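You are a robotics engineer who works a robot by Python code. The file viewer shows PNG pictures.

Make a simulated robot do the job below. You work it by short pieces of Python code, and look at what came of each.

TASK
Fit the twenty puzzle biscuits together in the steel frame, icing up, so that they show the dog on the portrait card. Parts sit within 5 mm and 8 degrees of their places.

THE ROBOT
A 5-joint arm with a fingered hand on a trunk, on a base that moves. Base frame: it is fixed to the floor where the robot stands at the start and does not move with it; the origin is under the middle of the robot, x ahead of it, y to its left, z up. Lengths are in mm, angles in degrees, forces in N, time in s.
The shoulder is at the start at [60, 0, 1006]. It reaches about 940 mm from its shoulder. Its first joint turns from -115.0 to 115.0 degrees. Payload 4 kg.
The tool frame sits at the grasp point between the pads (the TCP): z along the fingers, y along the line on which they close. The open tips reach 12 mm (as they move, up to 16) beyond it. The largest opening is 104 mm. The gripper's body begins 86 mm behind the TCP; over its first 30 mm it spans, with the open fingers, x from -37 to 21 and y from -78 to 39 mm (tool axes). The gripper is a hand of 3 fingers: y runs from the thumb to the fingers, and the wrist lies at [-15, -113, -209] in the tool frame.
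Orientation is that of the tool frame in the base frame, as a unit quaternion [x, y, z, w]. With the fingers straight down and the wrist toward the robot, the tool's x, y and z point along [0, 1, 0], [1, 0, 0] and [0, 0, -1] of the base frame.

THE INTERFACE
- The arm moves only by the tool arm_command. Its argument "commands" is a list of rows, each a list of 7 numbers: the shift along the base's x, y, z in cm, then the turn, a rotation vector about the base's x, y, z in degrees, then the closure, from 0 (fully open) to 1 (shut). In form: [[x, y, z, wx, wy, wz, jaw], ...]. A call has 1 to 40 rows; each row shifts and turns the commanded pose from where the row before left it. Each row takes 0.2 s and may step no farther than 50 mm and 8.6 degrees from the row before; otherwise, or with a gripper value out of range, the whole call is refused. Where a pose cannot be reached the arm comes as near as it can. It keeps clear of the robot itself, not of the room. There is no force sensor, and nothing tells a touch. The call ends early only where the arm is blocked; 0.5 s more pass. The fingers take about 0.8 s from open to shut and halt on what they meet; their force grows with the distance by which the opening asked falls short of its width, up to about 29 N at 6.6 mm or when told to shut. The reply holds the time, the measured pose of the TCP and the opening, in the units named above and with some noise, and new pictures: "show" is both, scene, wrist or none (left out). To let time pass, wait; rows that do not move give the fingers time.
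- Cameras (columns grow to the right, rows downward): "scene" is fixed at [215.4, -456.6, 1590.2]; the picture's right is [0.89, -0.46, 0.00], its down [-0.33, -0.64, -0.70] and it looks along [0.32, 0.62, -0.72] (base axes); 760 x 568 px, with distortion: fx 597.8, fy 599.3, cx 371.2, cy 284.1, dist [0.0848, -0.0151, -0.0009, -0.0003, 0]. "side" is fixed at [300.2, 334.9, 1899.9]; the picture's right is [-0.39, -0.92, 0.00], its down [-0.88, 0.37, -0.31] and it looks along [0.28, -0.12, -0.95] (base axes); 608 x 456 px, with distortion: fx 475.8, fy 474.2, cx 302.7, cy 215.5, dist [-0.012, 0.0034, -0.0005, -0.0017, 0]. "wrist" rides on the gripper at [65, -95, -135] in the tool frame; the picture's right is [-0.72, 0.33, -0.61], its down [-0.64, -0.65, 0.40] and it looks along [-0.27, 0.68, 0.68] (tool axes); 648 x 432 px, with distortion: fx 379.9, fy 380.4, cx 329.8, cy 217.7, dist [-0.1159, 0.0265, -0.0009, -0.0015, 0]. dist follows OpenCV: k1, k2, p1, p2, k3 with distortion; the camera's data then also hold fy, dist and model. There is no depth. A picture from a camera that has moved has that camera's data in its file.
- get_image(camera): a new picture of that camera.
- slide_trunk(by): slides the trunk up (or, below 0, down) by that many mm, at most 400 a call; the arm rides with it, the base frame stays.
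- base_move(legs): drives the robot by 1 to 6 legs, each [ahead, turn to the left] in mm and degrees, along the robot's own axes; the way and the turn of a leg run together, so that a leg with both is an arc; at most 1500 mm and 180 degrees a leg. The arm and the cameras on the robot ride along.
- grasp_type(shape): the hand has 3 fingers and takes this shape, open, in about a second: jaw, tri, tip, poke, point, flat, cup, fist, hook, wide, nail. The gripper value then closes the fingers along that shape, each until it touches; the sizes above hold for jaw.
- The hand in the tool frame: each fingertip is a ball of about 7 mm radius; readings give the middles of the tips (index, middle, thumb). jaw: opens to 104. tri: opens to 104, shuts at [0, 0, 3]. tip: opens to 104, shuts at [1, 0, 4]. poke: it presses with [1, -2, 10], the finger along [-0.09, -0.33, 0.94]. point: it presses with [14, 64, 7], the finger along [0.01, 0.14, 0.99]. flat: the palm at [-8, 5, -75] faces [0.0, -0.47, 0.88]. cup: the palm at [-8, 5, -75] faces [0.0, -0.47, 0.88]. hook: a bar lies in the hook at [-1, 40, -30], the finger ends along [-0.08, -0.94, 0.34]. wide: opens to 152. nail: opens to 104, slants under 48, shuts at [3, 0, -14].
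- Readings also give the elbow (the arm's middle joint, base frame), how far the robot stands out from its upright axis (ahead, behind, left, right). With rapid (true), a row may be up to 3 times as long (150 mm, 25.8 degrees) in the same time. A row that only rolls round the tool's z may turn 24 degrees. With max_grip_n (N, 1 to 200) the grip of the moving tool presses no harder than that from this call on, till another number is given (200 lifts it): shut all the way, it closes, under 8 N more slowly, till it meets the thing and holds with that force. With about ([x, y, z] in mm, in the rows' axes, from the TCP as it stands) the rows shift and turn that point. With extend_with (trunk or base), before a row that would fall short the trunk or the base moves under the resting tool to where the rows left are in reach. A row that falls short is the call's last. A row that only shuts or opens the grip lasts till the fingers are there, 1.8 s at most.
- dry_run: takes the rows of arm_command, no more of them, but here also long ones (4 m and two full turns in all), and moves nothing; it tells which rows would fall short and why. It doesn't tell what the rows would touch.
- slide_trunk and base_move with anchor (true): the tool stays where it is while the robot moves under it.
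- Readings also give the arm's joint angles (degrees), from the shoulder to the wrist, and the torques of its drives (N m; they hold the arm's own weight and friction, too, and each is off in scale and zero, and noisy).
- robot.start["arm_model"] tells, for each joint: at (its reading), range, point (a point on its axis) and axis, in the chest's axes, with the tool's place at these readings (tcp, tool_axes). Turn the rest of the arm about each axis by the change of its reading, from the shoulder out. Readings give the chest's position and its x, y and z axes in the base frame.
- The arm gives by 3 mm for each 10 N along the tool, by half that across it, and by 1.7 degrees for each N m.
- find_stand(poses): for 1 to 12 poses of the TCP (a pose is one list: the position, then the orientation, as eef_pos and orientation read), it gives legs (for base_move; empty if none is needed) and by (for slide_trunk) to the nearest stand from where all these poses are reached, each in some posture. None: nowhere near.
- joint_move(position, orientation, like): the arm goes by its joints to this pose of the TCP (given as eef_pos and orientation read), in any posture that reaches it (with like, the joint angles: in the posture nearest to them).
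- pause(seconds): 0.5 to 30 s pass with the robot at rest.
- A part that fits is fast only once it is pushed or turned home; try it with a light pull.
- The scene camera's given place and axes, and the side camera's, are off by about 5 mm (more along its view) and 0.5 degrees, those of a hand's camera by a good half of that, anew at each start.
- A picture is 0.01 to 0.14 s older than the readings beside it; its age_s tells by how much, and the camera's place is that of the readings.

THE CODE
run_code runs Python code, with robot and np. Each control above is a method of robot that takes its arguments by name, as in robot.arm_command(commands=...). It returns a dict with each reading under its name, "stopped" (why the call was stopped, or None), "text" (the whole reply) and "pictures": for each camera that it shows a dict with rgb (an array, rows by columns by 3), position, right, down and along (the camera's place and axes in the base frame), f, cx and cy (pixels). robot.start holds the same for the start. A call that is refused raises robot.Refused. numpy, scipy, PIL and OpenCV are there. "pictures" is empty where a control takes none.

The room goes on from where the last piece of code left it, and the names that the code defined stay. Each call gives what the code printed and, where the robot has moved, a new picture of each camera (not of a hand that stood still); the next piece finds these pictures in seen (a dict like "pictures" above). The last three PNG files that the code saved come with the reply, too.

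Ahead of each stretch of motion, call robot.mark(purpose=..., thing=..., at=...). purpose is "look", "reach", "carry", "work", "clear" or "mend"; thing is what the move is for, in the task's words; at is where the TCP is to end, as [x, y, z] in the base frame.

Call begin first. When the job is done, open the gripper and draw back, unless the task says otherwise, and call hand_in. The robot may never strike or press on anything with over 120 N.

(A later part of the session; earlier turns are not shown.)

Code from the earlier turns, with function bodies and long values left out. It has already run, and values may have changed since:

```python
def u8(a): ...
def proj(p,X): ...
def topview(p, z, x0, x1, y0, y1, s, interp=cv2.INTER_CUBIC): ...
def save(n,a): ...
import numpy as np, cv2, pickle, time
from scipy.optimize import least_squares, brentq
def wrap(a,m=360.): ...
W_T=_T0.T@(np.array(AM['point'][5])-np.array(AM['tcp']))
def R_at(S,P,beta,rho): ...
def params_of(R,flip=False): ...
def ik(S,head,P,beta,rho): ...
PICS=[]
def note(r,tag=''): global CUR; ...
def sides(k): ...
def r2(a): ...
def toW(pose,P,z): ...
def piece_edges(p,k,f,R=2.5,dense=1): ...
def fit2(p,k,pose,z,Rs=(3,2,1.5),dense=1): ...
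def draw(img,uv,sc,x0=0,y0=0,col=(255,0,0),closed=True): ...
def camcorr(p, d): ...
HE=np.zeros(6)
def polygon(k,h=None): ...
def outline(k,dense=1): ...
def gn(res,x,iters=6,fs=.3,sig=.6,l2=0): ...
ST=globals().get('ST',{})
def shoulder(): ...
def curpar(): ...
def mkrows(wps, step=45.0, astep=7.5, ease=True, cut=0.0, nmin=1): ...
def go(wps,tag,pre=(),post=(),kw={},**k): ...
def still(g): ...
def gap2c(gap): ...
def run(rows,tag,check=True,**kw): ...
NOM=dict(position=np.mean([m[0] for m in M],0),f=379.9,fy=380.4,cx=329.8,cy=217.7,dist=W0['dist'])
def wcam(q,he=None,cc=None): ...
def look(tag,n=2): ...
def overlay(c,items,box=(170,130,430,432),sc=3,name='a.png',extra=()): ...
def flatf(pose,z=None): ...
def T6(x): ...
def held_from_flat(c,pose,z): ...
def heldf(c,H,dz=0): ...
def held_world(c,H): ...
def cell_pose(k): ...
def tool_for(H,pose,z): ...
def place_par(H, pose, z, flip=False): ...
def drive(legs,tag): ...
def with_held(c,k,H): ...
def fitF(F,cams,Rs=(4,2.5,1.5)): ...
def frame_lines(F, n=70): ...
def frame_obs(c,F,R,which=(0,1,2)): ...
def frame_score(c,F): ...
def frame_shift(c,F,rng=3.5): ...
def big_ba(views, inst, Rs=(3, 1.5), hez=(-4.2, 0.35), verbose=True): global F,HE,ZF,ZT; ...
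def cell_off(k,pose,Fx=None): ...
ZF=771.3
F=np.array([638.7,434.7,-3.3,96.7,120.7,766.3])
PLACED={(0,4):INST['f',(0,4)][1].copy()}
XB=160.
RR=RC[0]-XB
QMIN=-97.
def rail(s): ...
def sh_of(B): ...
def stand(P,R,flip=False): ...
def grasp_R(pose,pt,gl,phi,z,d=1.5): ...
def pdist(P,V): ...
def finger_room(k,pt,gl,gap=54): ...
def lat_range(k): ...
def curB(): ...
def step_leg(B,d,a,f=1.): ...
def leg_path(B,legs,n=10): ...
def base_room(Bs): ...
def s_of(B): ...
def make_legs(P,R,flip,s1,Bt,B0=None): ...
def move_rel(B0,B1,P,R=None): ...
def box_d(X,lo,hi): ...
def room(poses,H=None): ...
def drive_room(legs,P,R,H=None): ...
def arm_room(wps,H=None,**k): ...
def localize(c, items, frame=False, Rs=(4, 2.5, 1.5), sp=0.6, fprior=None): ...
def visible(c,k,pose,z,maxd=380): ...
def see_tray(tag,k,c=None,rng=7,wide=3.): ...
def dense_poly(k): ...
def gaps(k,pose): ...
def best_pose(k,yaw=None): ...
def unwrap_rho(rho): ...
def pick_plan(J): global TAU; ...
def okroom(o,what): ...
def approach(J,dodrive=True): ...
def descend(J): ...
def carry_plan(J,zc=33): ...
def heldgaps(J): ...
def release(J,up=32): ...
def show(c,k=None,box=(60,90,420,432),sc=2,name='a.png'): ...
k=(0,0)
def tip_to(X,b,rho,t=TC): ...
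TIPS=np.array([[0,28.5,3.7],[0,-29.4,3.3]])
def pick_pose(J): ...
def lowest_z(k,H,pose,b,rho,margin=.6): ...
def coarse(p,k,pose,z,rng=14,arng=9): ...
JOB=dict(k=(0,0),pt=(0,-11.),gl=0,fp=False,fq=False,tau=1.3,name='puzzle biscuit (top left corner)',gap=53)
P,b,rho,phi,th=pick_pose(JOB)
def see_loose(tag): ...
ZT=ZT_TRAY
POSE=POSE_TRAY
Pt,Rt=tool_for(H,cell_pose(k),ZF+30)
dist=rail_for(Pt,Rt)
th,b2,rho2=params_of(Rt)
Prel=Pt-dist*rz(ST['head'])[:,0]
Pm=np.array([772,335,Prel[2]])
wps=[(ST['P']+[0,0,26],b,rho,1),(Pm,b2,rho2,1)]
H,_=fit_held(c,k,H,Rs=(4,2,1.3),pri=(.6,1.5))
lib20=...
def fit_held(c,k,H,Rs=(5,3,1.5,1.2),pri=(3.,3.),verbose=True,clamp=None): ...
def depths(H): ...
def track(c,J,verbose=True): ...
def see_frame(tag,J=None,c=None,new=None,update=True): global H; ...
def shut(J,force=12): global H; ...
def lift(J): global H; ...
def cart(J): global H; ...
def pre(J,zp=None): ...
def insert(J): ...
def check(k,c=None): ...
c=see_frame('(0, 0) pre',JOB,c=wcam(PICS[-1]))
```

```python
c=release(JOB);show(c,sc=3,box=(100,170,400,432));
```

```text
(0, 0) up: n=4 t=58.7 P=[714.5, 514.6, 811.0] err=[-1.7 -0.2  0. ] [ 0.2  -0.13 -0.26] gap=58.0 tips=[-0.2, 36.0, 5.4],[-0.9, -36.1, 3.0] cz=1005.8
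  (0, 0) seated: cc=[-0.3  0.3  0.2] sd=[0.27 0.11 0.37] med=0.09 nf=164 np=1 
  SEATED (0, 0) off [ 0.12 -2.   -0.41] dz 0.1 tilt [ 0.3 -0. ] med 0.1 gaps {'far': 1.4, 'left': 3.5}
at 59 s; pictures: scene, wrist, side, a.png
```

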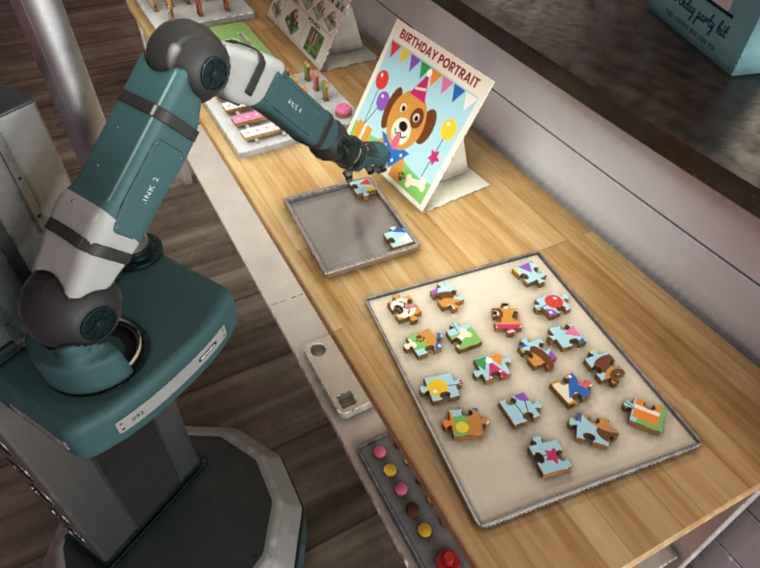

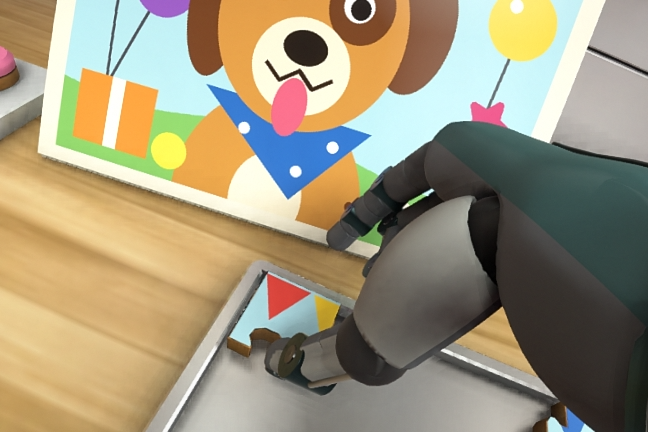

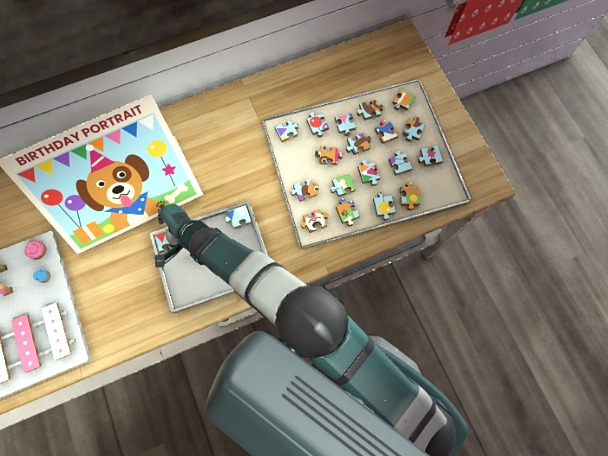

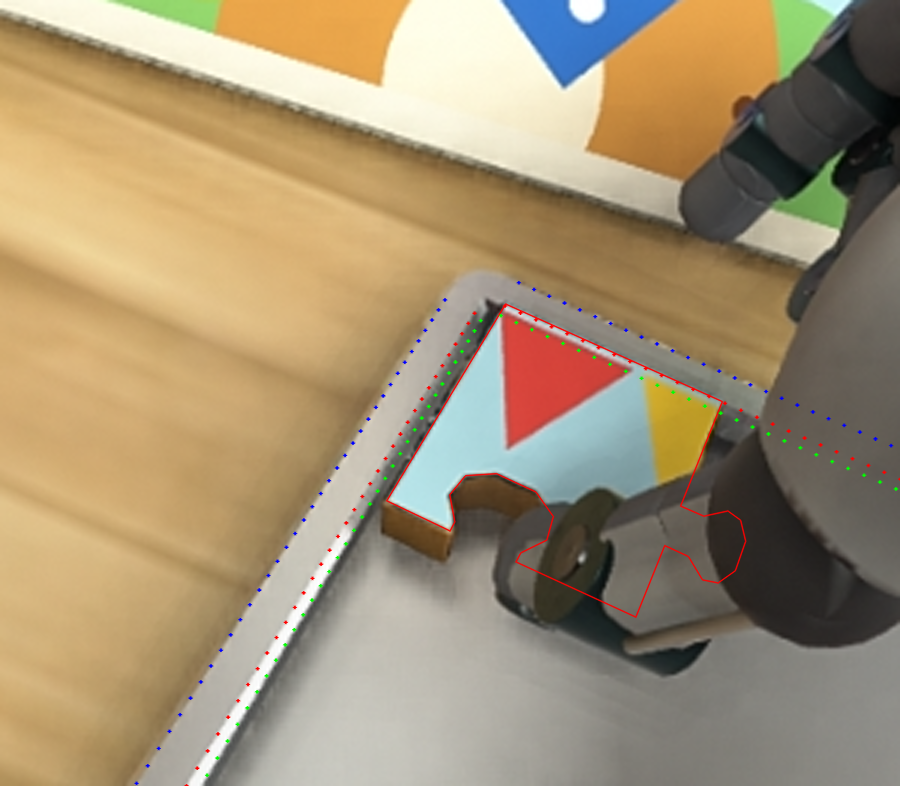

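```python
lib21='''
def set_width(w):
    global TIPS
    TIPS=np.array([[0,26.8+(w-46)/2,3.9],[0,-30.2-(w-46)/2,3.2]])
def job(k,name,lat,phi,knobs=False,gl=0,fp=False,fq=False,**kw):
    top,bot=[sides(k)[i][1]>0 and knobs for i in(0,2)];w=46+13*(top+bot)
    J=dict(k=k,name=name,pt=(6.5*(top-bot),float(lat)),gl=gl,phi=phi,fp=fp,fq=fq,tau=.9,w=w,gap=w+9.,wmax=w+2,rgap=w+24.);J.update(kw);set_width(w);return J
def stand_turned(P,R,flip,head,yb=None):
    # on the end line, turned toward the table
    th,b,rho=params_of(R,flip);W=P+R@W_T;n=np.array([-np.sin(np.radians(th)),np.cos(np.radians(th))])
    def B(s):
        x=rail(s);x[2]=max(x[2],head)
        if yb: x[1]=yb
        return x
    s=brentq(lambda s:(W-sh_of(B(s)))[:2]@n,300,1100);return s,B(s),ik(sh_of(B(s)),B(s)[2],P,b,rho),th
'''
exec(lib21);open('lib21.py','w').write(lib21)
J=job((0,1),'puzzle biscuit (purple flag)',-1.5,-13,knobs=True);print(finger_room(J['k'],J['pt'],0,J['gap']))
for phi in(-18,-15,-12,-9):
    P,R=grasp_R(POSE[J['k']],J['pt'],0,phi,ZT)
    print(phi,[ (h,)+tuple(np.round(x).tolist() if x is not None else None for x in stand_turned(P,R,False,h,-668)[1:3]) for h in(15,30,45)])
J['phi']=-13;P,R=grasp_R(POSE[J['k']],J['pt'],0,J['phi'],ZT);J['stand']=stand_turned(P,R,False,30,-668)
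P,R,st,legs=pick_plan(J);print(st,legs,leg_path(curB(),legs)[-1],drive_room(legs,ST['P'],ST['R']))
```

```text
(array([91.9, 10.1]), array([4.5, 4.5]))
-18 [(15, [560.0, -668.0, 15.0], [-56.0, 85.0, 0.0, 16.0, 0.0, 38.0, -28.0]), (30, [571.0, -668.0, 30.0], [-41.0, 74.0, 0.0, 37.0, 0.0, 27.0, -28.0]), (45, [585.0, -668.0, 45.0], [-26.0, 70.0, 0.0, 45.0, 0.0, 23.0, -28.0])]
-15 [(15, [612.0, -668.0, 15.0], [-60.0, 76.0, 0.0, 34.0, 0.0, 30.0, -23.0]), (30, [622.0, -668.0, 30.0], [-45.0, 70.0, 0.0, 44.0, 0.0, 25.0, -23.0]), (45, [635.0, -668.0, 45.0], [-30.0, 67.0, 0.0, 51.0, 0.0, 21.0, -23.0])]
-12 [(15, [665.0, -668.0, 15.0], [-63.0, 72.0, 0.0, 41.0, 0.0, 27.0, -19.0]), (30, [674.0, -668.0, 30.0], [-48.0, 68.0, 0.0, 49.0, 0.0, 23.0, -19.0]), (45, [687.0, -668.0, 45.0], [-33.0, 65.0, 0.0, 55.0, 0.0, 20.0, -19.0])]
-9 [(15, [719.0, -668.0, 15.0], [-67.0, 70.0, 0.0, 45.0, 0.0, 26.0, -14.0]), (30, [727.0, -668.0, 30.0], [-52.0, 66.0, 0.0, 53.0, 0.0, 22.0, -14.0]), (45, [739.0, -668.0, 45.0], [-37.0, 63.0, 0.0, 58.0, 0.0, 19.0, -14.0])]
(690.9958311948149, array([ 656.925, -668.   ,   30.   ]), array([-46.902,  68.379,   0.   ,  47.893,   0.   ,  23.574, -20.414]), np.float64(76.90131022967972)) [[  0.    -28.733]
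 [564.19    0.499]
 [550.278  89.752]
 [189.061  -0.521]
 [  0.     29.45 ]] [ 655.017 -667.818   30.076] {'card': 29, 'left': 254, 'flat': 29, 'wall': 188, 'base': 47}
at 59 s; pictures: none, as the robot has not moved
```

```python
lib22='''
def make_legs(P,R,flip,s1,Bt,B0=None):
    B0=curB() if B0 is None else B0;s0=s_of(B0)
    cuts=[s0]+sorted([c for c in(0,RR*np.pi/2) if min(s0,s1)+45<c<max(s0,s1)-45],reverse=bool(s1<s0))+[s1]
    legs=[[b-a,rail(b)[2]-rail(a)[2]] for a,b in zip(cuts[:-1],cuts[1:])]
    t0=rail(s0)[2]-B0[2];t1=Bt[2]-rail(s1)[2]
    if abs(t0)>4:
        if s0>100 and abs(t0)<26 and len(legs)>1: legs[0][1]+=t0
        elif s0<0 and s1>s0+300 and t0<0 and XB-B0[0]>25:
            d=min((XB-B0[0])/np.sin(np.radians(-t0/2)),legs[0][0]*.7);legs=[[d,t0],[legs[0][0]-d,legs[0][1]]]+legs[1:]
        else: legs=[[0,t0]]+legs
    if abs(t1)>3:
        if s1>100 and abs(t1)<26 and len(legs)>1: legs[-1][1]+=t1
        else: legs=legs+[[0,t1]]
    L0=np.array(legs,float);free=np.c_[L0[:,0]!=0,np.ones(len(L0),bool)]
    th=params_of(R,flip)[0];W=P+R@W_T;n=np.array([-np.sin(np.radians(th)),np.cos(np.radians(th))])
    def un(x): L=L0.copy();L[free]=x;return L
    def f(x):
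        L=un(x);pa=leg_path(B0,L,6);B=pa[-1]
        return np.r_[(W-sh_of(B))[:2]@n*3,(B[:2]-Bt[:2])/5,(B[2]-Bt[2])/1.,(L-L0)[:,0]/60,(L-L0)[:,1]/3,max(0,min(42,base_room(B0[None]))-base_room(pa)),max(0,th-B[2]+QMIN-1.5)*3]
    L=un(least_squares(f,L0[free]).x);out=[]
    for d,a in L:
        m=int(abs(d)//1490)+1;out+=[[d/m,a/m]]*m
    return np.array(out)
def approach(J,dodrive=True):
    k=J['k'];P,R,st,legs=pick_plan(J);robot.mark(purpose='reach',thing=J['name'],at=P.round(1).tolist())
    if dodrive: okroom(drive_room(legs,ST['P'],ST['R']),('drive',15));drive(legs,f'{k} stand')
    P,b,rho,phi,th=pick_pose(J);print(f'  phi {phi:.1f} th {th:.1f} q',ik(shoulder(),ST['head'],P,b,rho).round(0));g=gap2c(J['gap'])
    _,b0,r0=curpar();wps=list(J.get('via',[]))
    if b0*b<0: wps.append(((ST['P']+P)/2*[1,1,0]+[0,0,ZT+85],0,(r0+rho)/2,g))
    wps+=[(P+[0,0,44],b,rho,g),(P+[0,0,21],b,rho,g)];kw=dict(cut=22,astep=8.3)
    okroom(arm_room(wps,**kw),('arm',3));go(wps,f'{k} hover',**kw);return see_tray(f'{k} hover',k)
def descend(J):
    k=J['k'];P,b,rho,phi,th=pick_pose(J);fr=finger_room(k,J['pt'],J['gl'],J['gap']);g=ST['g'];d=P-ST['P'];tq0=np.array(CUR['joint torques'])
    if fr[0].min()<J.get('fmin',3.5) or np.linalg.norm(d[:2])>9: print(fr,d);raise RuntimeError('look first')
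    go([(ST['P']+d*[1,1,.3],b,rho,g),(P,b,rho,g)],f'{k} down',step=10,cut=4);c=see_tray(f'{k} down',k,rng=4,wide=1.5);left=pick_pose(J)[0]-ST['P'];print('  left',left.round(2),'dtq',(np.array(CUR['joint torques'])-tq0).round(2))
    if np.abs(left[:2]).max()>2.2 or abs(left[2])>1.3: raise RuntimeError('off at the grip')
    return c
def showtray(c,box=(0,0,480,432),sc=2,name='a.png'): return overlay(c,[(j,flatf(POSE[j])) for j in POSE if visible(c,j,POSE[j],ZT)>.2],box=box,sc=sc,name=name)
'''
exec(lib22);open('lib22.py','w').write(lib22)
J['phi']=-12;P,R=grasp_R(POSE[J['k']],J['pt'],0,J['phi'],ZT);J['stand']=stand_turned(P,R,False,20,-668)
P,R,st,legs=pick_plan(J);print(st,legs,leg_path(curB(),legs)[-1],drive_room(legs,ST['P'],ST['R']))
c=approach(J);showtray(c);
```

```text
(700.1685245867354, array([ 666.098, -668.   ,   20.   ]), array([-57.946,  70.763,   0.   ,  42.935,   0.   ,  26.803, -19.08 ]), np.float64(77.94550577663352)) [[260.984 -29.726]
 [335.896  -0.083]
 [542.441  89.991]
 [163.692  20.166]] [ 666.104 -667.909   19.976] {'card': 20, 'left': 254, 'flat': 29, 'wall': 134, 'base': 47}
  room ('drive', 15) {'card': 20, 'left': 254, 'flat': 29, 'wall': 134, 'base': 47}
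(0, 1) stand [[261.0, -29.7], [335.9, -0.1], [542.4, 90.0], [163.7, 20.2]] t 67.9 chest [666.3, -658.2, 1005.6] 20.74 P [486.2  -4.7 810.5]
  phi -12.1 th 77.8 q [-57.  68.   0.  49.   0.  24. -19.]
  room ('arm', 3) {'card': 212, 'left': 591, 'flat': 6, 'wall': 113}
(0, 1) hover: n=11 t=70.6 P=[883.7, 126.4, 786.9] err=[-1.6 -1.9 -1.1] [-0.08 -0.07  0.12] gap=71.8 tips=[-0.1, 41.0, 4.3],[0.2, -42.5, 3.4] cz=1005.6
  (0, 1) hover: cc=[-0.1 -0.9  0.1] sd=[0.32 0.31 0.24] med=0.11 n=91/2 moved=[ 0.25  0.88 -0.29] TCP=[884.6 125.7 787.7]
at 71 s; pictures: scene, wrist, side, a.png
```

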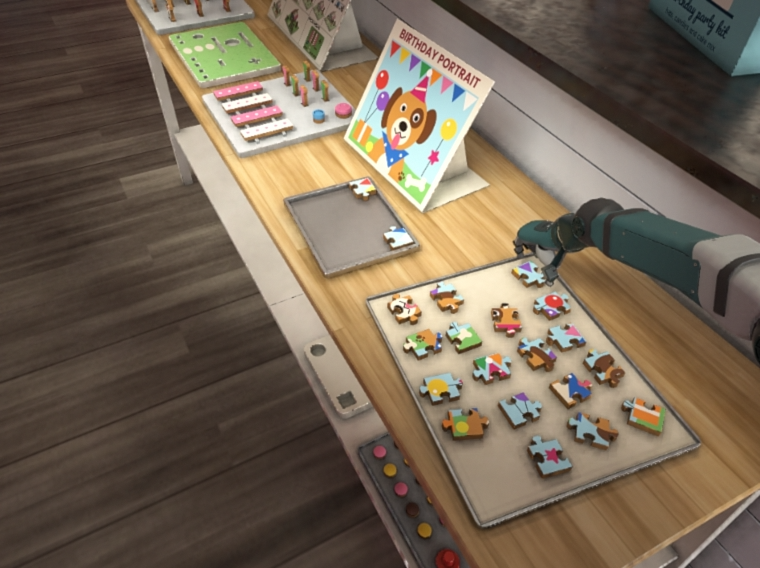

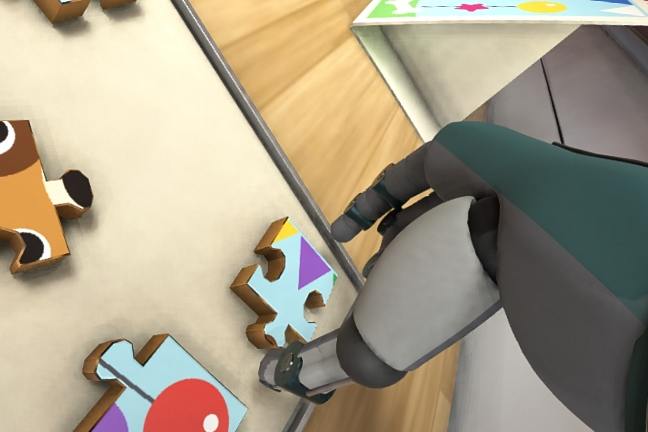

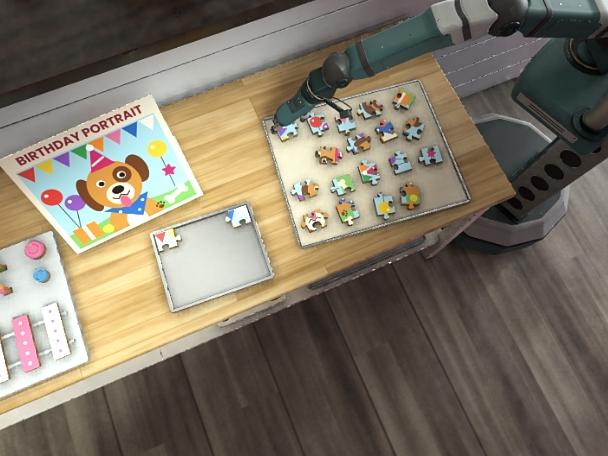

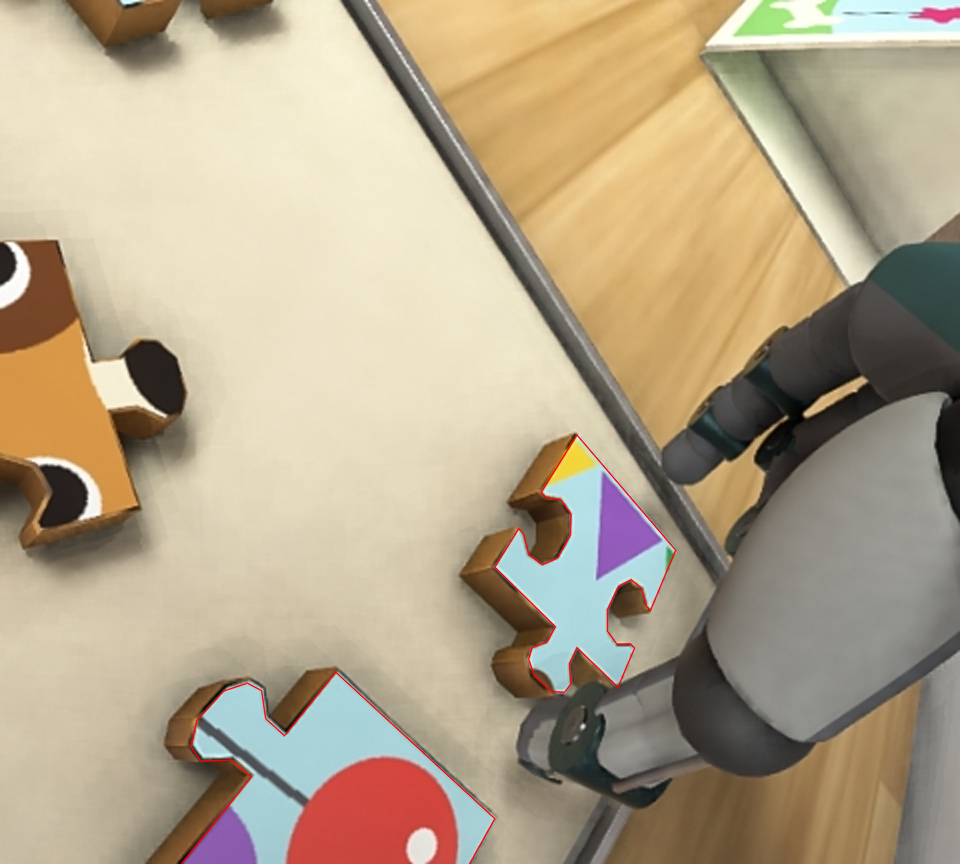

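```python
im=u8(topview(c,757,830,940,70,210,6)).copy();tv=lambda X:np.c_[(210-X[:,1])*6,(940-X[:,0])*6]
draw(im,tv(toW(POSE[J['k']],polygon(J['k']),0)),1)
P,b,rho,phi,th=pick_pose(J);R=R_at(shoulder(),P,b,rho)
for t_,r_ in (([0,41,4.3],7),([0,-42.5,3.4],8.5)): cv2.circle(im,tuple(np.int32(tv((P+R@t_)[None])[0])),int(r_*6),(0,0,255),1)
save('a.png',im)
```

```text
at 71 s; pictures: a.png
```

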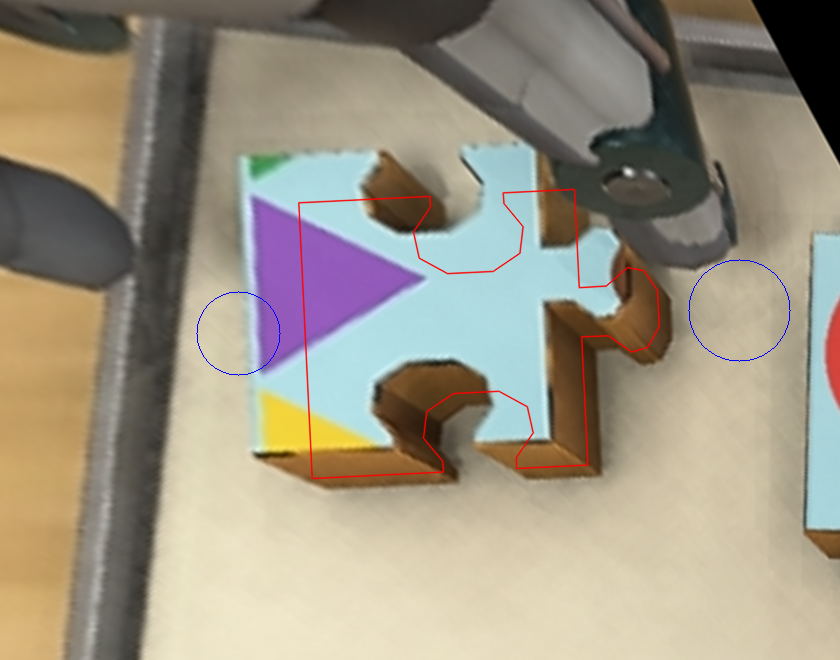

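```python
c=descend(J);c=shut(J);overlay(c,[(J['k'],heldf(c,H))],box=(200,190,400,410),sc=3);print(carry_plan(J)[0])
```

```text
(0, 1) down: n=4 t=71.6 P=[885.9, 131.4, 767.0] err=[0.3 2.2 0. ] [ 0.06 -0.07  0.19] gap=71.8 tips=[-0.1, 41.0, 4.3],[0.2, -42.5, 3.4] cz=1005.6
  (0, 1) down: cc=[ 0.4 -1.1  0.6] sd=[0.32 0.31 0.26] med=0.12 n=63/2 moved=[-0.4  -0.14  0.01] TCP=[886.3 129.9 767.2]
  left [-1.12 -0.86 -0.26] dtq [ 0.47  0.32 -0.16 -0.12 -0.01  0.12 -0.01]
(0, 1) shut: n=1 t=72.9 P=[885.9, 131.2, 767.1] err=[-0.4  1.3 -0.1] [-0.06  0.04  0.18] gap=56.7 tips=[-0.5, 35.1, 3.9],[0.7, -35.0, 3.2] cz=1005.6
  (0, 1) shut: cc=[ 0.4 -1.3  0.2] sd=[0.32 0.31 0.29] med=0.12 n=57/2 moved=[-0.11  2.43  0.6 ] TCP=[886.3 129.7 767.1]
  held shift [ 0.05  0.05  0.01 -0.1   0.07 -0.09 -0.09] med 0.07 112 depths [2.83, 3.21]
  carry f 1 legs [[-166.4, -20.8], [-540.5, -90.0], [-1061.2, 0.0]] to [160.  717.7 -90. ] {'card': 213, 'left': 591, 'flat': 4, 'wall': 110} {'card': 55, 'left': 196, 'flat': 20, 'wall': 168, 'base': 37}
[(array([886.296, 129.653, 791.054]), np.float64(39.4711074019791), np.float64(-18.92219677483891), 1), (array([698.633, -64.401, 804.073]), np.float64(39.420652030662374), -18.78064904010185, 1)]
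at 73 s; pictures: scene, wrist, side, a.png
```

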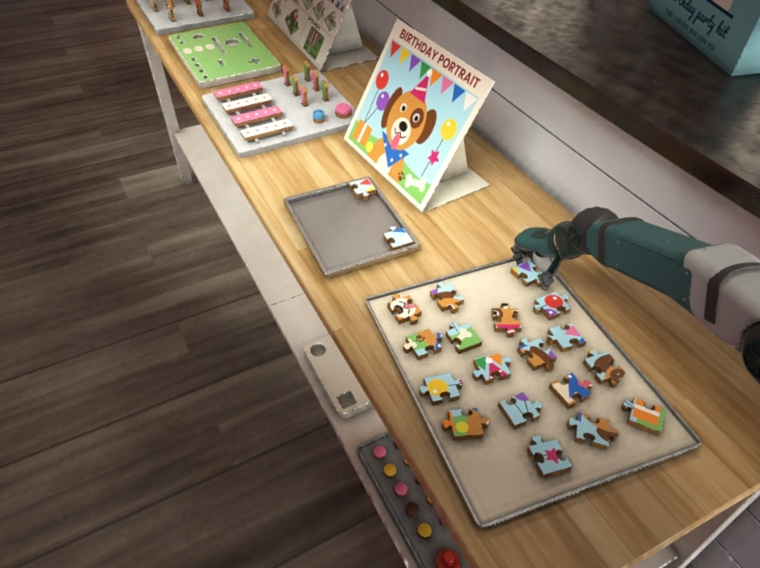

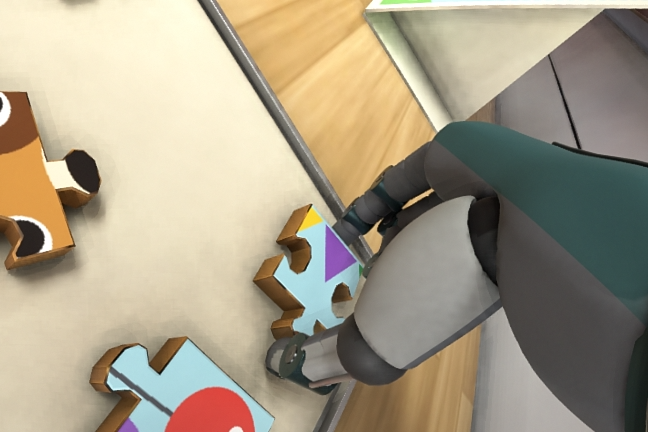

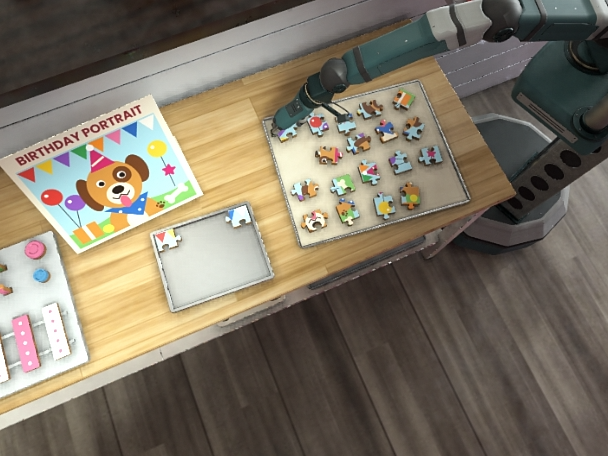

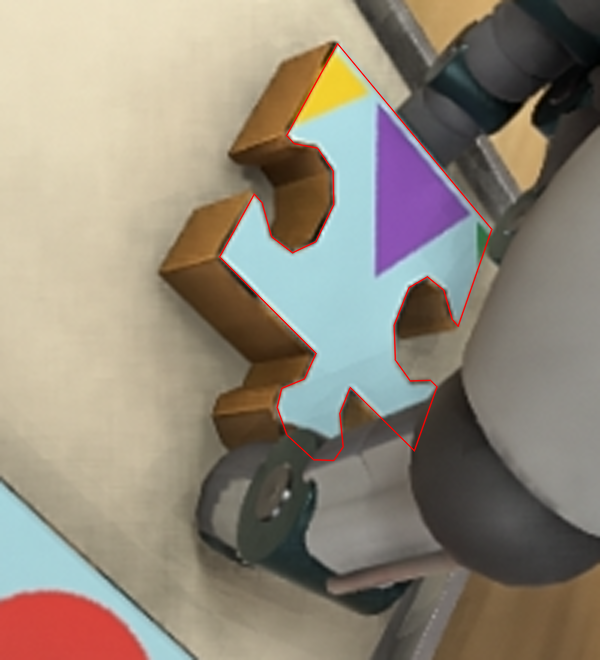

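```python
lib23='''
def drive_to(P,R,flip,st,tag,H_=None,flat=10):
    legs=make_legs(P,R,flip,st[0],st[1]);okroom(drive_room(legs,ST['P'],ST['R'],H_),('drive',flat))
    mv=np.nonzero(legs[:,0])[0]
    if len(mv)>1 and abs(legs[mv[-1],0])>300 and st[0]<0:
        drive(legs[:mv[-1]],tag+'0')
        if H_ is not None and CUR['finger_gap']<30: raise RuntimeError('biscuit lost')
        legs=make_legs(P,R,flip,st[0],st[1]);okroom(drive_room(legs,ST['P'],ST['R'],H_),('drive',flat))
    return drive(legs,tag)
def cart(J):
    global H
    k=J['k'];Pt,Rt=tool_for(H,cell_pose(k),ZF+33);st=J.get('stand2') or stand(Pt,Rt,J['fq']);c=drive_to(Pt,Rt,J['fq'],st,f'{k} over',H);H,med=track(c,J);return c
def approach(J,dodrive=True):
    k=J['k'];P,R,st,legs=pick_plan(J);robot.mark(purpose='reach',thing=J['name'],at=P.round(1).tolist())
    if dodrive: drive_to(P,R,J['fp'],st,f'{k} stand',flat=15)
    P,b,rho,phi,th=pick_pose(J);print(f'  phi {phi:.1f} th {th:.1f} q',ik(shoulder(),ST['head'],P,b,rho).round(0));g=gap2c(J['gap']);ST['g']=g
    _,b0,r0=curpar();wps=list(J.get('via',[]))
    if b0*b<0: wps.append(((ST['P']+P)/2*[1,1,0]+[0,0,ZT+85],0,(r0+rho)/2,g))
    wps+=[(P+[0,0,44],b,rho,g),(P+[0,0,21],b,rho,g)];kw=dict(cut=22,astep=8.3)
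    okroom(arm_room(wps,**kw),('arm',3));go(wps,f'{k} hover',**kw);return see_tray(f'{k} hover',k)
'''
exec(lib23);open('lib23.py','w').write(lib23)
lift(J);cart(J);c=pre(J,zp=17);heldgaps(J);show(c,J['k'],sc=3,box=(100,100,400,400));
```

```text
carry f 1 legs [[-166.4, -20.8], [-540.5, -90.0], [-1061.2, 0.0]] to [160.  717.7 -90. ] {'card': 213, 'left': 591, 'flat': 4, 'wall': 110} {'card': 55, 'left': 196, 'flat': 20, 'wall': 168, 'base': 37}
(0, 1) lift: n=8 t=75.1 P=[697.3, -62.2, 803.7] err=[-1.3  2.2 -0.4] [ 0.15  0.09 -0.12] gap=53.9 tips=[-0.5, 35.1, 3.9],[0.0, -34.1, 2.2] cz=1005.6
  held shift [ 0.01  0.35  0.72 -0.72 -0.64  0.31 -0.06] med 0.1 113 depths [3.87, 3.46]
  room ('drive', 10) {'card': 54, 'left': 201, 'flat': 20, 'wall': 166, 'base': 37}
(0, 1) over0 [[-166.4, -20.8], [-540.5, -90.0]] t 80.8 chest [162.5, -348.9, 1005.8] -89.93 P [ 709.4 -589.8  804.7]
  room ('drive', 10) {'card': 52, 'left': 201, 'flat': 21, 'wall': 259, 'base': 52}
(0, 1) over [[-1061.8, 0.0]] t 86.2 chest [160.1, 717.6, 1005.1] -89.84 P [707.4 477.7 804.2]
  held shift [ 0.04  0.47  1.16 -0.99 -0.05 -0.17 -0.11] med 0.1 113 depths [4.07, 4.39]
  aim [ 0.04 -1.3  -0.41] zp 17 yaw/tilt left [-0.04  0.22 -0.83] q [-71.  34.   0. 111.   0.  -5. -19.]
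  room ('arm', -3) {'card': 47, 'left': 192, 'flat': 3, 'wall': 263}
(0, 1) pre: n=3 t=87.0 P=[704.2, 476.4, 786.7] err=[ 0.4  0.9 -0.2] [0.05 0.13 0.17] gap=53.9 tips=[-0.5, 35.1, 3.9],[0.0, -34.1, 2.2] cz=1005.1
  held shift [ 0.04  0.48  1.19 -0.87 -0.12 -0.14 -0.1 ] med 0.11 113 depths [4.12, 4.34]
  (0, 1) pre: cc=[0.3 0.5 0.9] sd=[0.18 0.06 0.17] med=0.09 nf=146 np=2  held off=[-0.14 -0.22 -0.26] z=17.5 tilt=[ 0.3 -0.7]
  gaps {(0, 0): 0.2, 'far': 1.7}
at 87 s; pictures: scene, wrist, side, a.png
```

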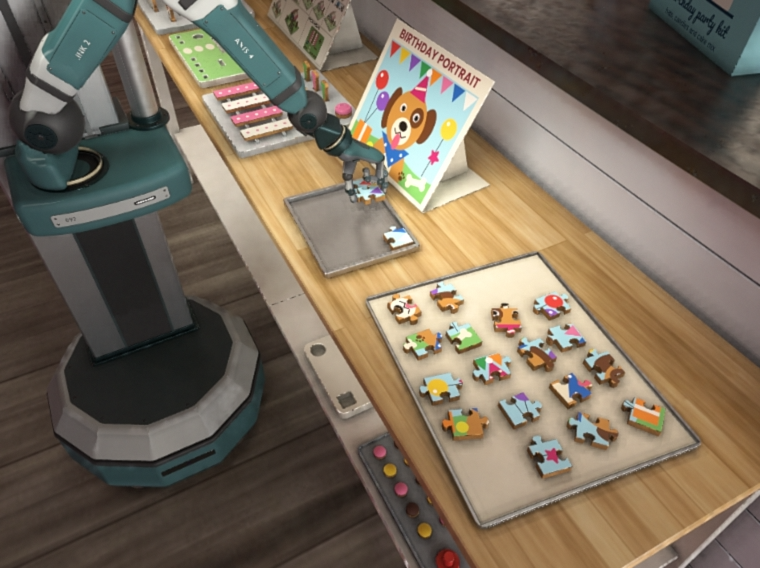

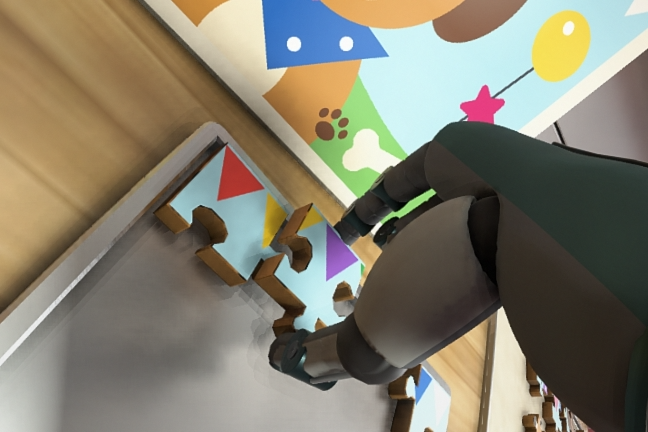

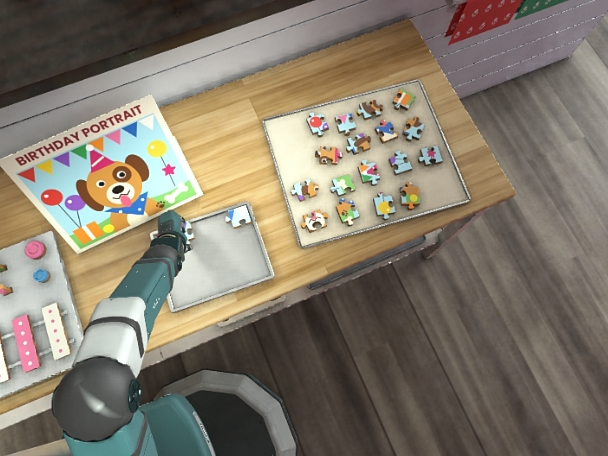

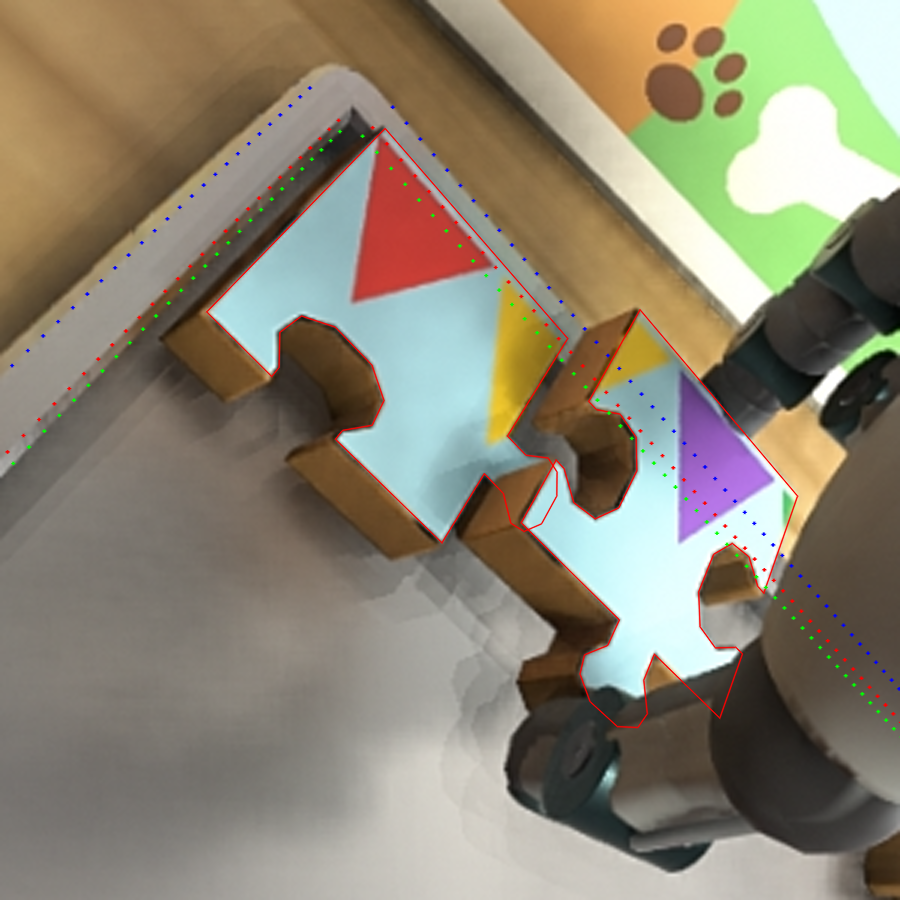

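```python
J['lead']=(0,-.3);insert(J)
Cw,e=held_world(J['c'],H);o=cell_off(J['k'],np.r_[Cw[:2],e[0]]);_,b,rho=curpar()
def fvec(a,b_,z=0): return np.r_[r2(F[2])@np.array([a,b_],float),z]
P0=ST['P'].copy();rows1,_,_,_=mkrows([(P0+fvec(-o[0],2.0-o[1]),b,rho,1)],step=2.5,ease=False)
run(rows1,'(0, 1) nudge');see_frame('(0, 1) nudge',J,update=False)
q=PICS[-1];ps=fit2(J['c'],(0,0),PLACED[(0,0)]+np.r_[fvec(0,1.8)[:2],0],ZF,Rs=(4,2,1.3),dense=2);print(cell_off((0,0),ps[0]),ps[1:]);PLACED[(0,0)]=ps[0];heldgaps(J);
```

```text
insert by [ 0.12 -1.37 -6.65] to top 10.8
(0, 1) in: n=3 t=87.9 P=[704.4, 473.4, 780.3] err=[ 0.6 -1.8 -0.5] [-0.03  0.05  0.19] gap=53.9 tips=[-0.5, 35.1, 3.9],[0.0, -34.1, 2.2] cz=1005.1
  held shift [ 0.04  0.48  1.16 -0.86 -0.05 -0.15 -0.1 ] med 0.09 113 depths [4.06, 4.37]
  (0, 1) in: cc=[-0.3  0.7 -0.2] sd=[0.19 0.06 0.17] med=0.09 nf=148 np=2  held off=[ 0.29 -1.91 -0.35] z=10.4 tilt=[ 0.3 -0.8]
  dtq [ 0.15  0.37 -0.06 -0.06 -0.02 -0.01 -0.02]
  gaps {(0, 0): 1.6, 'far': 1.3}
(0, 1) nudge: n=2 t=88.7 P=[704.8, 476.6, 780.0] err=[ 0.8 -2.2 -0.3] [ 0.05  0.12 -0.18] gap=53.9 tips=[-0.5, 35.1, 3.9],[0.0, -34.1, 2.2] cz=1005.1
  held shift [ 0.04  0.45  1.15 -0.97 -0.02 -0.18 -0.09] med 0.09 113 depths [4.05, 4.39]
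  (0, 1) nudge: cc=[-0.6  0.8 -0.3] sd=[0.2  0.07 0.19] med=0.10 nf=149 np=2  held off=[-0.19  1.41 -0.27] z=10.2 tilt=[ 0.4 -0.7]
[ 0.361 -0.205 -0.115] (np.float64(0.12122148575758568), np.int64(122))
  gaps {(0, 0): 0.3, 'far': 1.8}
at 89 s; pictures: scene, wrist, side
```

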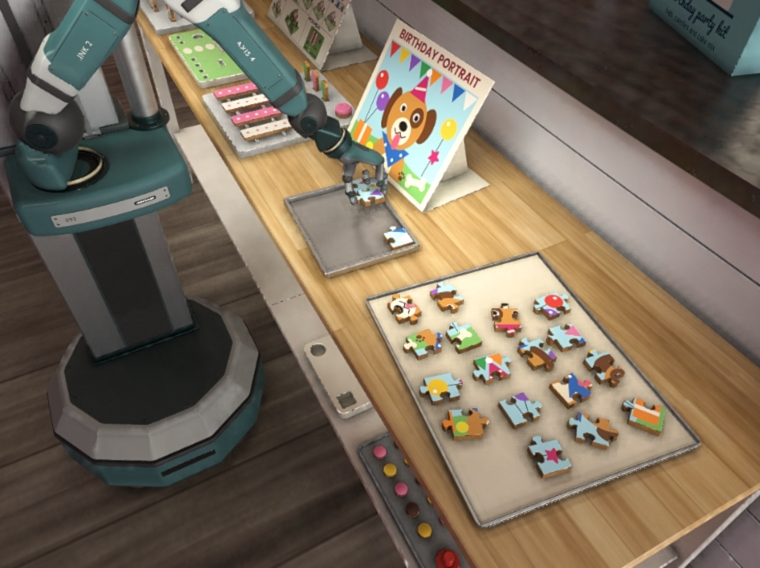

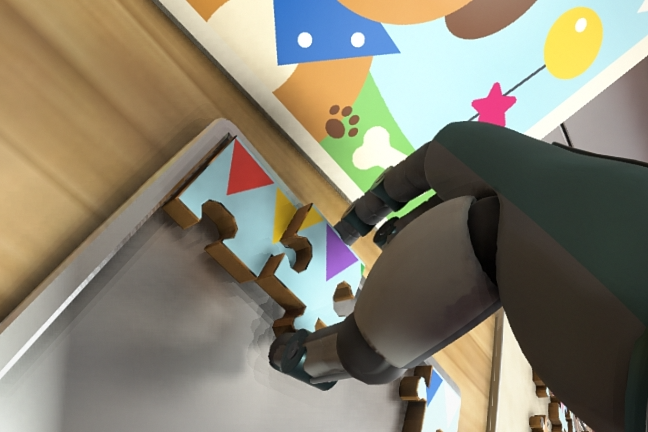

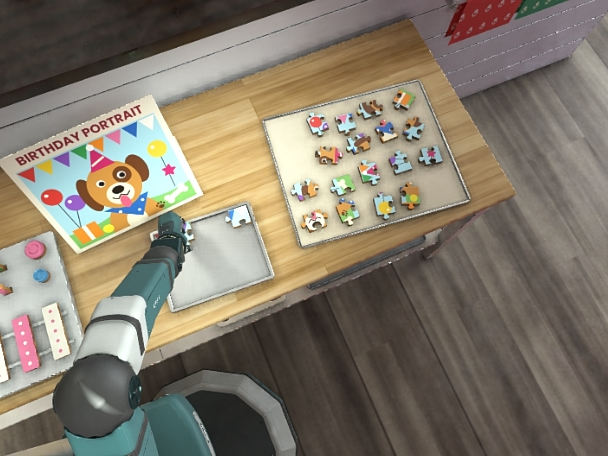

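```python
def fix(J,dz=0):
    k=J['k'];tp=best_pose(k)+np.r_[fvec(*J.get('lead',(0,0)))[:2],0];Cw,e=held_world(J['c'],H);_,b,rho=curpar()
    go([(ST['P']+np.r_[tp[:2]-Cw[:2],dz],b,rho,1)],f'{k} fix',step=5,ease=False);see_frame(f'{k} fix',J);return heldgaps(J)
J['lead']=(0,0);fix(J);c=release(J);show(c,sc=2,box=(100,100,440,432));
```

```text
(0, 1) fix: n=1 t=89.2 P=[704.1, 477.3, 780.9] err=[0.2 0.5 0.7] [0.05 0.12 0.01] gap=53.9 tips=[-0.5, 35.1, 3.9],[0.0, -34.1, 2.2] cz=1005.1
  held shift [ 0.04  0.46  1.14 -0.83  0.   -0.16 -0.1 ] med 0.07 113 depths [4.02, 4.39]
  (0, 1) fix: cc=[-0.   0.9 -0.2] sd=[0.2  0.06 0.18] med=0.08 nf=154 np=2  held off=[-0.51  1.16 -0.28] z=10.5 tilt=[ 0.4 -0.6]
  gaps {(0, 0): 0.6, 'far': 2.1}
(0, 1) up: n=4 t=91.0 P=[704.2, 476.0, 812.8] err=[ 0.8 -1.9  0.3] [ 0.14  0.05 -0.  ] gap=85.1 tips=[-0.2, 49.2, 4.1],[0.4, -48.6, 3.6] cz=1005.1
  (0, 1) seated: cc=[0.2 0.9 0.2] sd=[0.15 0.06 0.15] med=0.08 nf=196 np=3 
  SEATED (0, 1) off [-0.19 -0.43 -1.6 ] dz 0.4 tilt [-0. -0.] med 0.07 gaps {(0, 0): 1.6, 'far': 1.3}
at 91 s; pictures: scene, wrist, side, a.png
```

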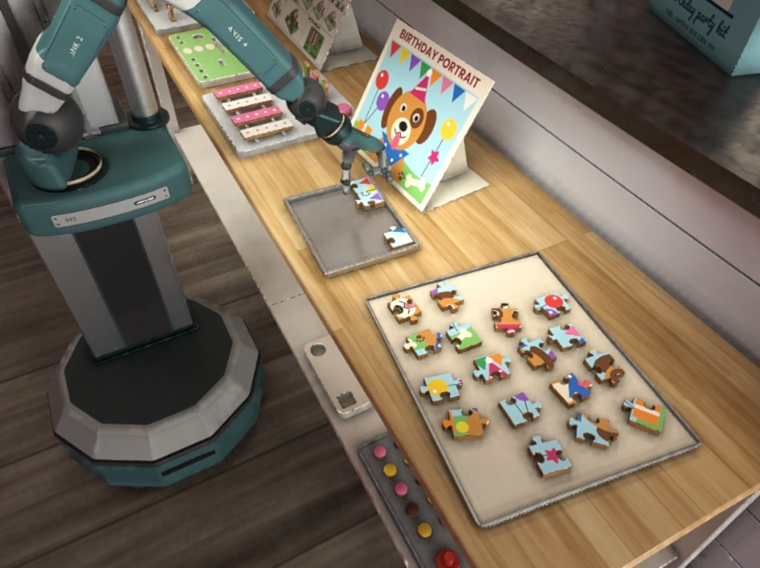

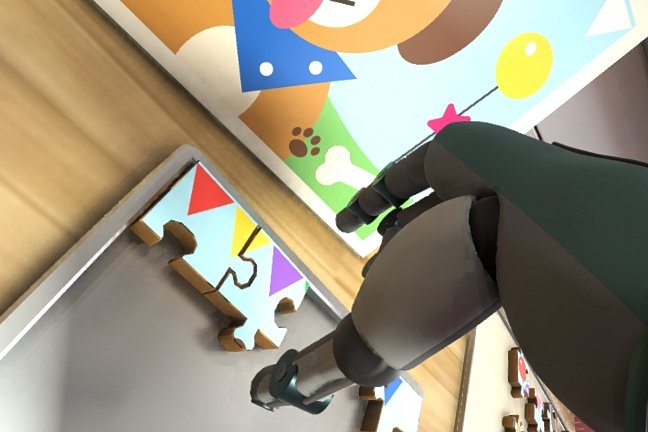

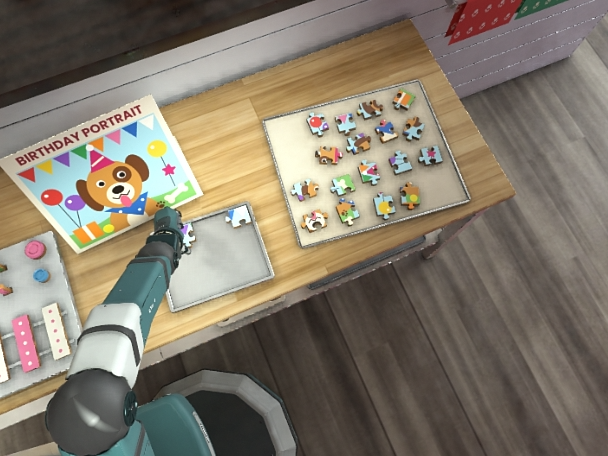

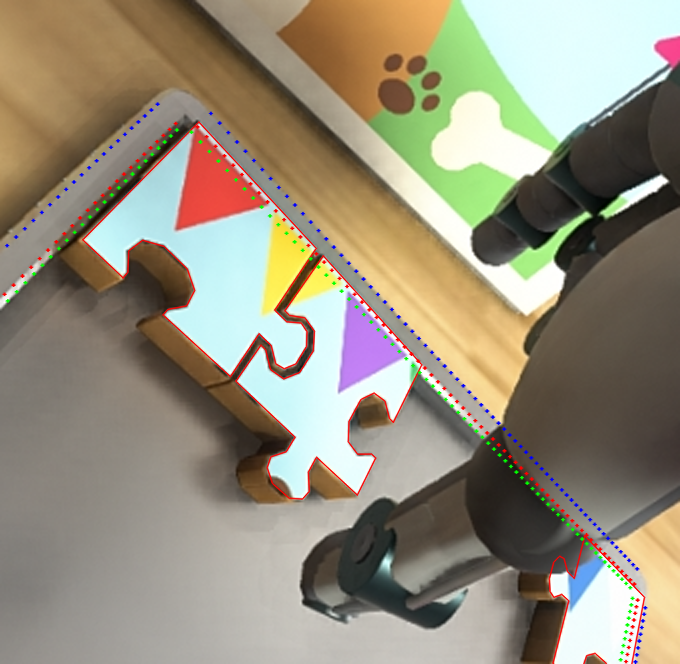

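```python
lib24='''
DEPTH=2.5
def fvec(a,b_,z=0): return np.r_[r2(F[2])@np.array([a,b_],float),z]
def shut(J,force=12):
    global H
    k=J['k'];run([still(1),still(1)],f'{k} shut',max_grip_n=force);c=see_tray(f'{k} shut',k,rng=4,wide=2.)
    H,med=fit_held(c,k,held_from_flat(c,POSE[k],ZT),Rs=(2,1.3),pri=(.5,.7),clamp=.15);J['H0']=H;print('  pinch middle in tool',(H[1]+H[0]@np.r_[J['pt'],0]).round(1));return c
def preview(J):
    k=J['k'];P,R,st,legs=pick_plan(J);s2=stand(*grasp_R(cell_pose(k),J['pt'],J['gl'],J['phi'],ZF+12),J['fq'])
    print(k,'room',*finger_room(k,J['pt'],J['gl'],J['gap']),'pick',st[1].round(),st[2].round(),'place',s2[1].round(),s2[2].round(),'legs',legs.round().tolist(),drive_room(legs,ST['P'],ST['R']))
'''
exec(lib24);open('lib24.py','w').write(lib24)
J=job((0,2),'puzzle biscuit (party hat)',-6.5,-8);preview(J)
c=approach(J);c=descend(J);c=shut(J);overlay(c,[(J['k'],heldf(c,H))],box=(200,170,400,410),sc=2);
```

```text
(0, 2) room [11.9 21.8] [4.5 4.5] pick [ 412. -663.  -15.] [-86.  52.   0.  80.   0.   9. -13.] place [160. 611. -90.] [-76.  34.   0. 113.   0.  -5. -13.] legs [[1054.0, -0.0], [443.0, 75.0]] {'card': 64, 'left': 199, 'flat': 30, 'wall': 168, 'base': 53}
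  room ('drive', 15) {'card': 64, 'left': 199, 'flat': 30, 'wall': 168, 'base': 53}
(0, 2) stand [[1053.8, -0.2], [442.6, 75.0]] t 99.6 chest [411.3, -665.1, 1005.5] -15.98 P [ 794.2 -210.5  812.5]
  phi -8.0 th 70.7 q [-87.  52.   0.  79.   0.  10. -13.]
  room ('arm', 3) {'card': 379, 'left': 738, 'flat': 6, 'wall': 216}
(0, 2) hover: n=7 t=101.4 P=[693.0, -18.3, 788.4] err=[-0.1  1.3 -0. ] [ 0.17 -0.12  0.25] gap=54.5 tips=[0.1, 34.3, 3.9],[-0.5, -34.8, 3.0] cz=1005.5
  (0, 2) hover: cc=[ 0.9 -2.3 -0.3] sd=[0.18 0.18 0.12] med=0.19 n=78/8 moved=[ 0.08 -0.27 -0.13] TCP=[693.6 -20.8 788.2]
(0, 2) down: n=4 t=102.5 P=[692.8, -17.7, 767.6] err=[-0.4  2.2  0.2] [0.3  0.01 0.15] gap=54.5 tips=[0.1, 34.3, 3.9],[-0.5, -34.8, 3.0] cz=1005.5
  (0, 2) down: cc=[ 0.7 -2.5 -0.2] sd=[0.17 0.16 0.1 ] med=0.17 n=64/9 moved=[-0.01  0.2   0.03] TCP=[692.9 -20.6 767.4]
  left [ 0.33  0.89 -0.  ] dtq [ 0.57 -0.39  0.43 -0.25 -0.03 -0.03 -0.04]
(0, 2) shut: n=2 t=104.2 P=[692.9, -17.6, 767.6] err=[0.  3.  0.2] [0.3  0.01 0.15] gap=39.3 tips=[0.1, 27.4, 3.4],[0.0, -28.8, 2.3] cz=1005.5
  (0, 2) shut: cc=[ 0.5 -2.3 -0.4] sd=[0.17 0.16 0.1 ] med=0.17 n=57/9 moved=[-0.07 -0.14  0.41] TCP=[692.8 -20.3 767.3]
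  held shift [ 0.   -0.01 -0.01 -0.34  0.52 -0.14 -0.07] med 0.12 117 depths [2.4, 3.28]
  pinch middle in tool [-0.7  1.1  0.8]
at 104 s; pictures: scene, wrist, side, a.png
```

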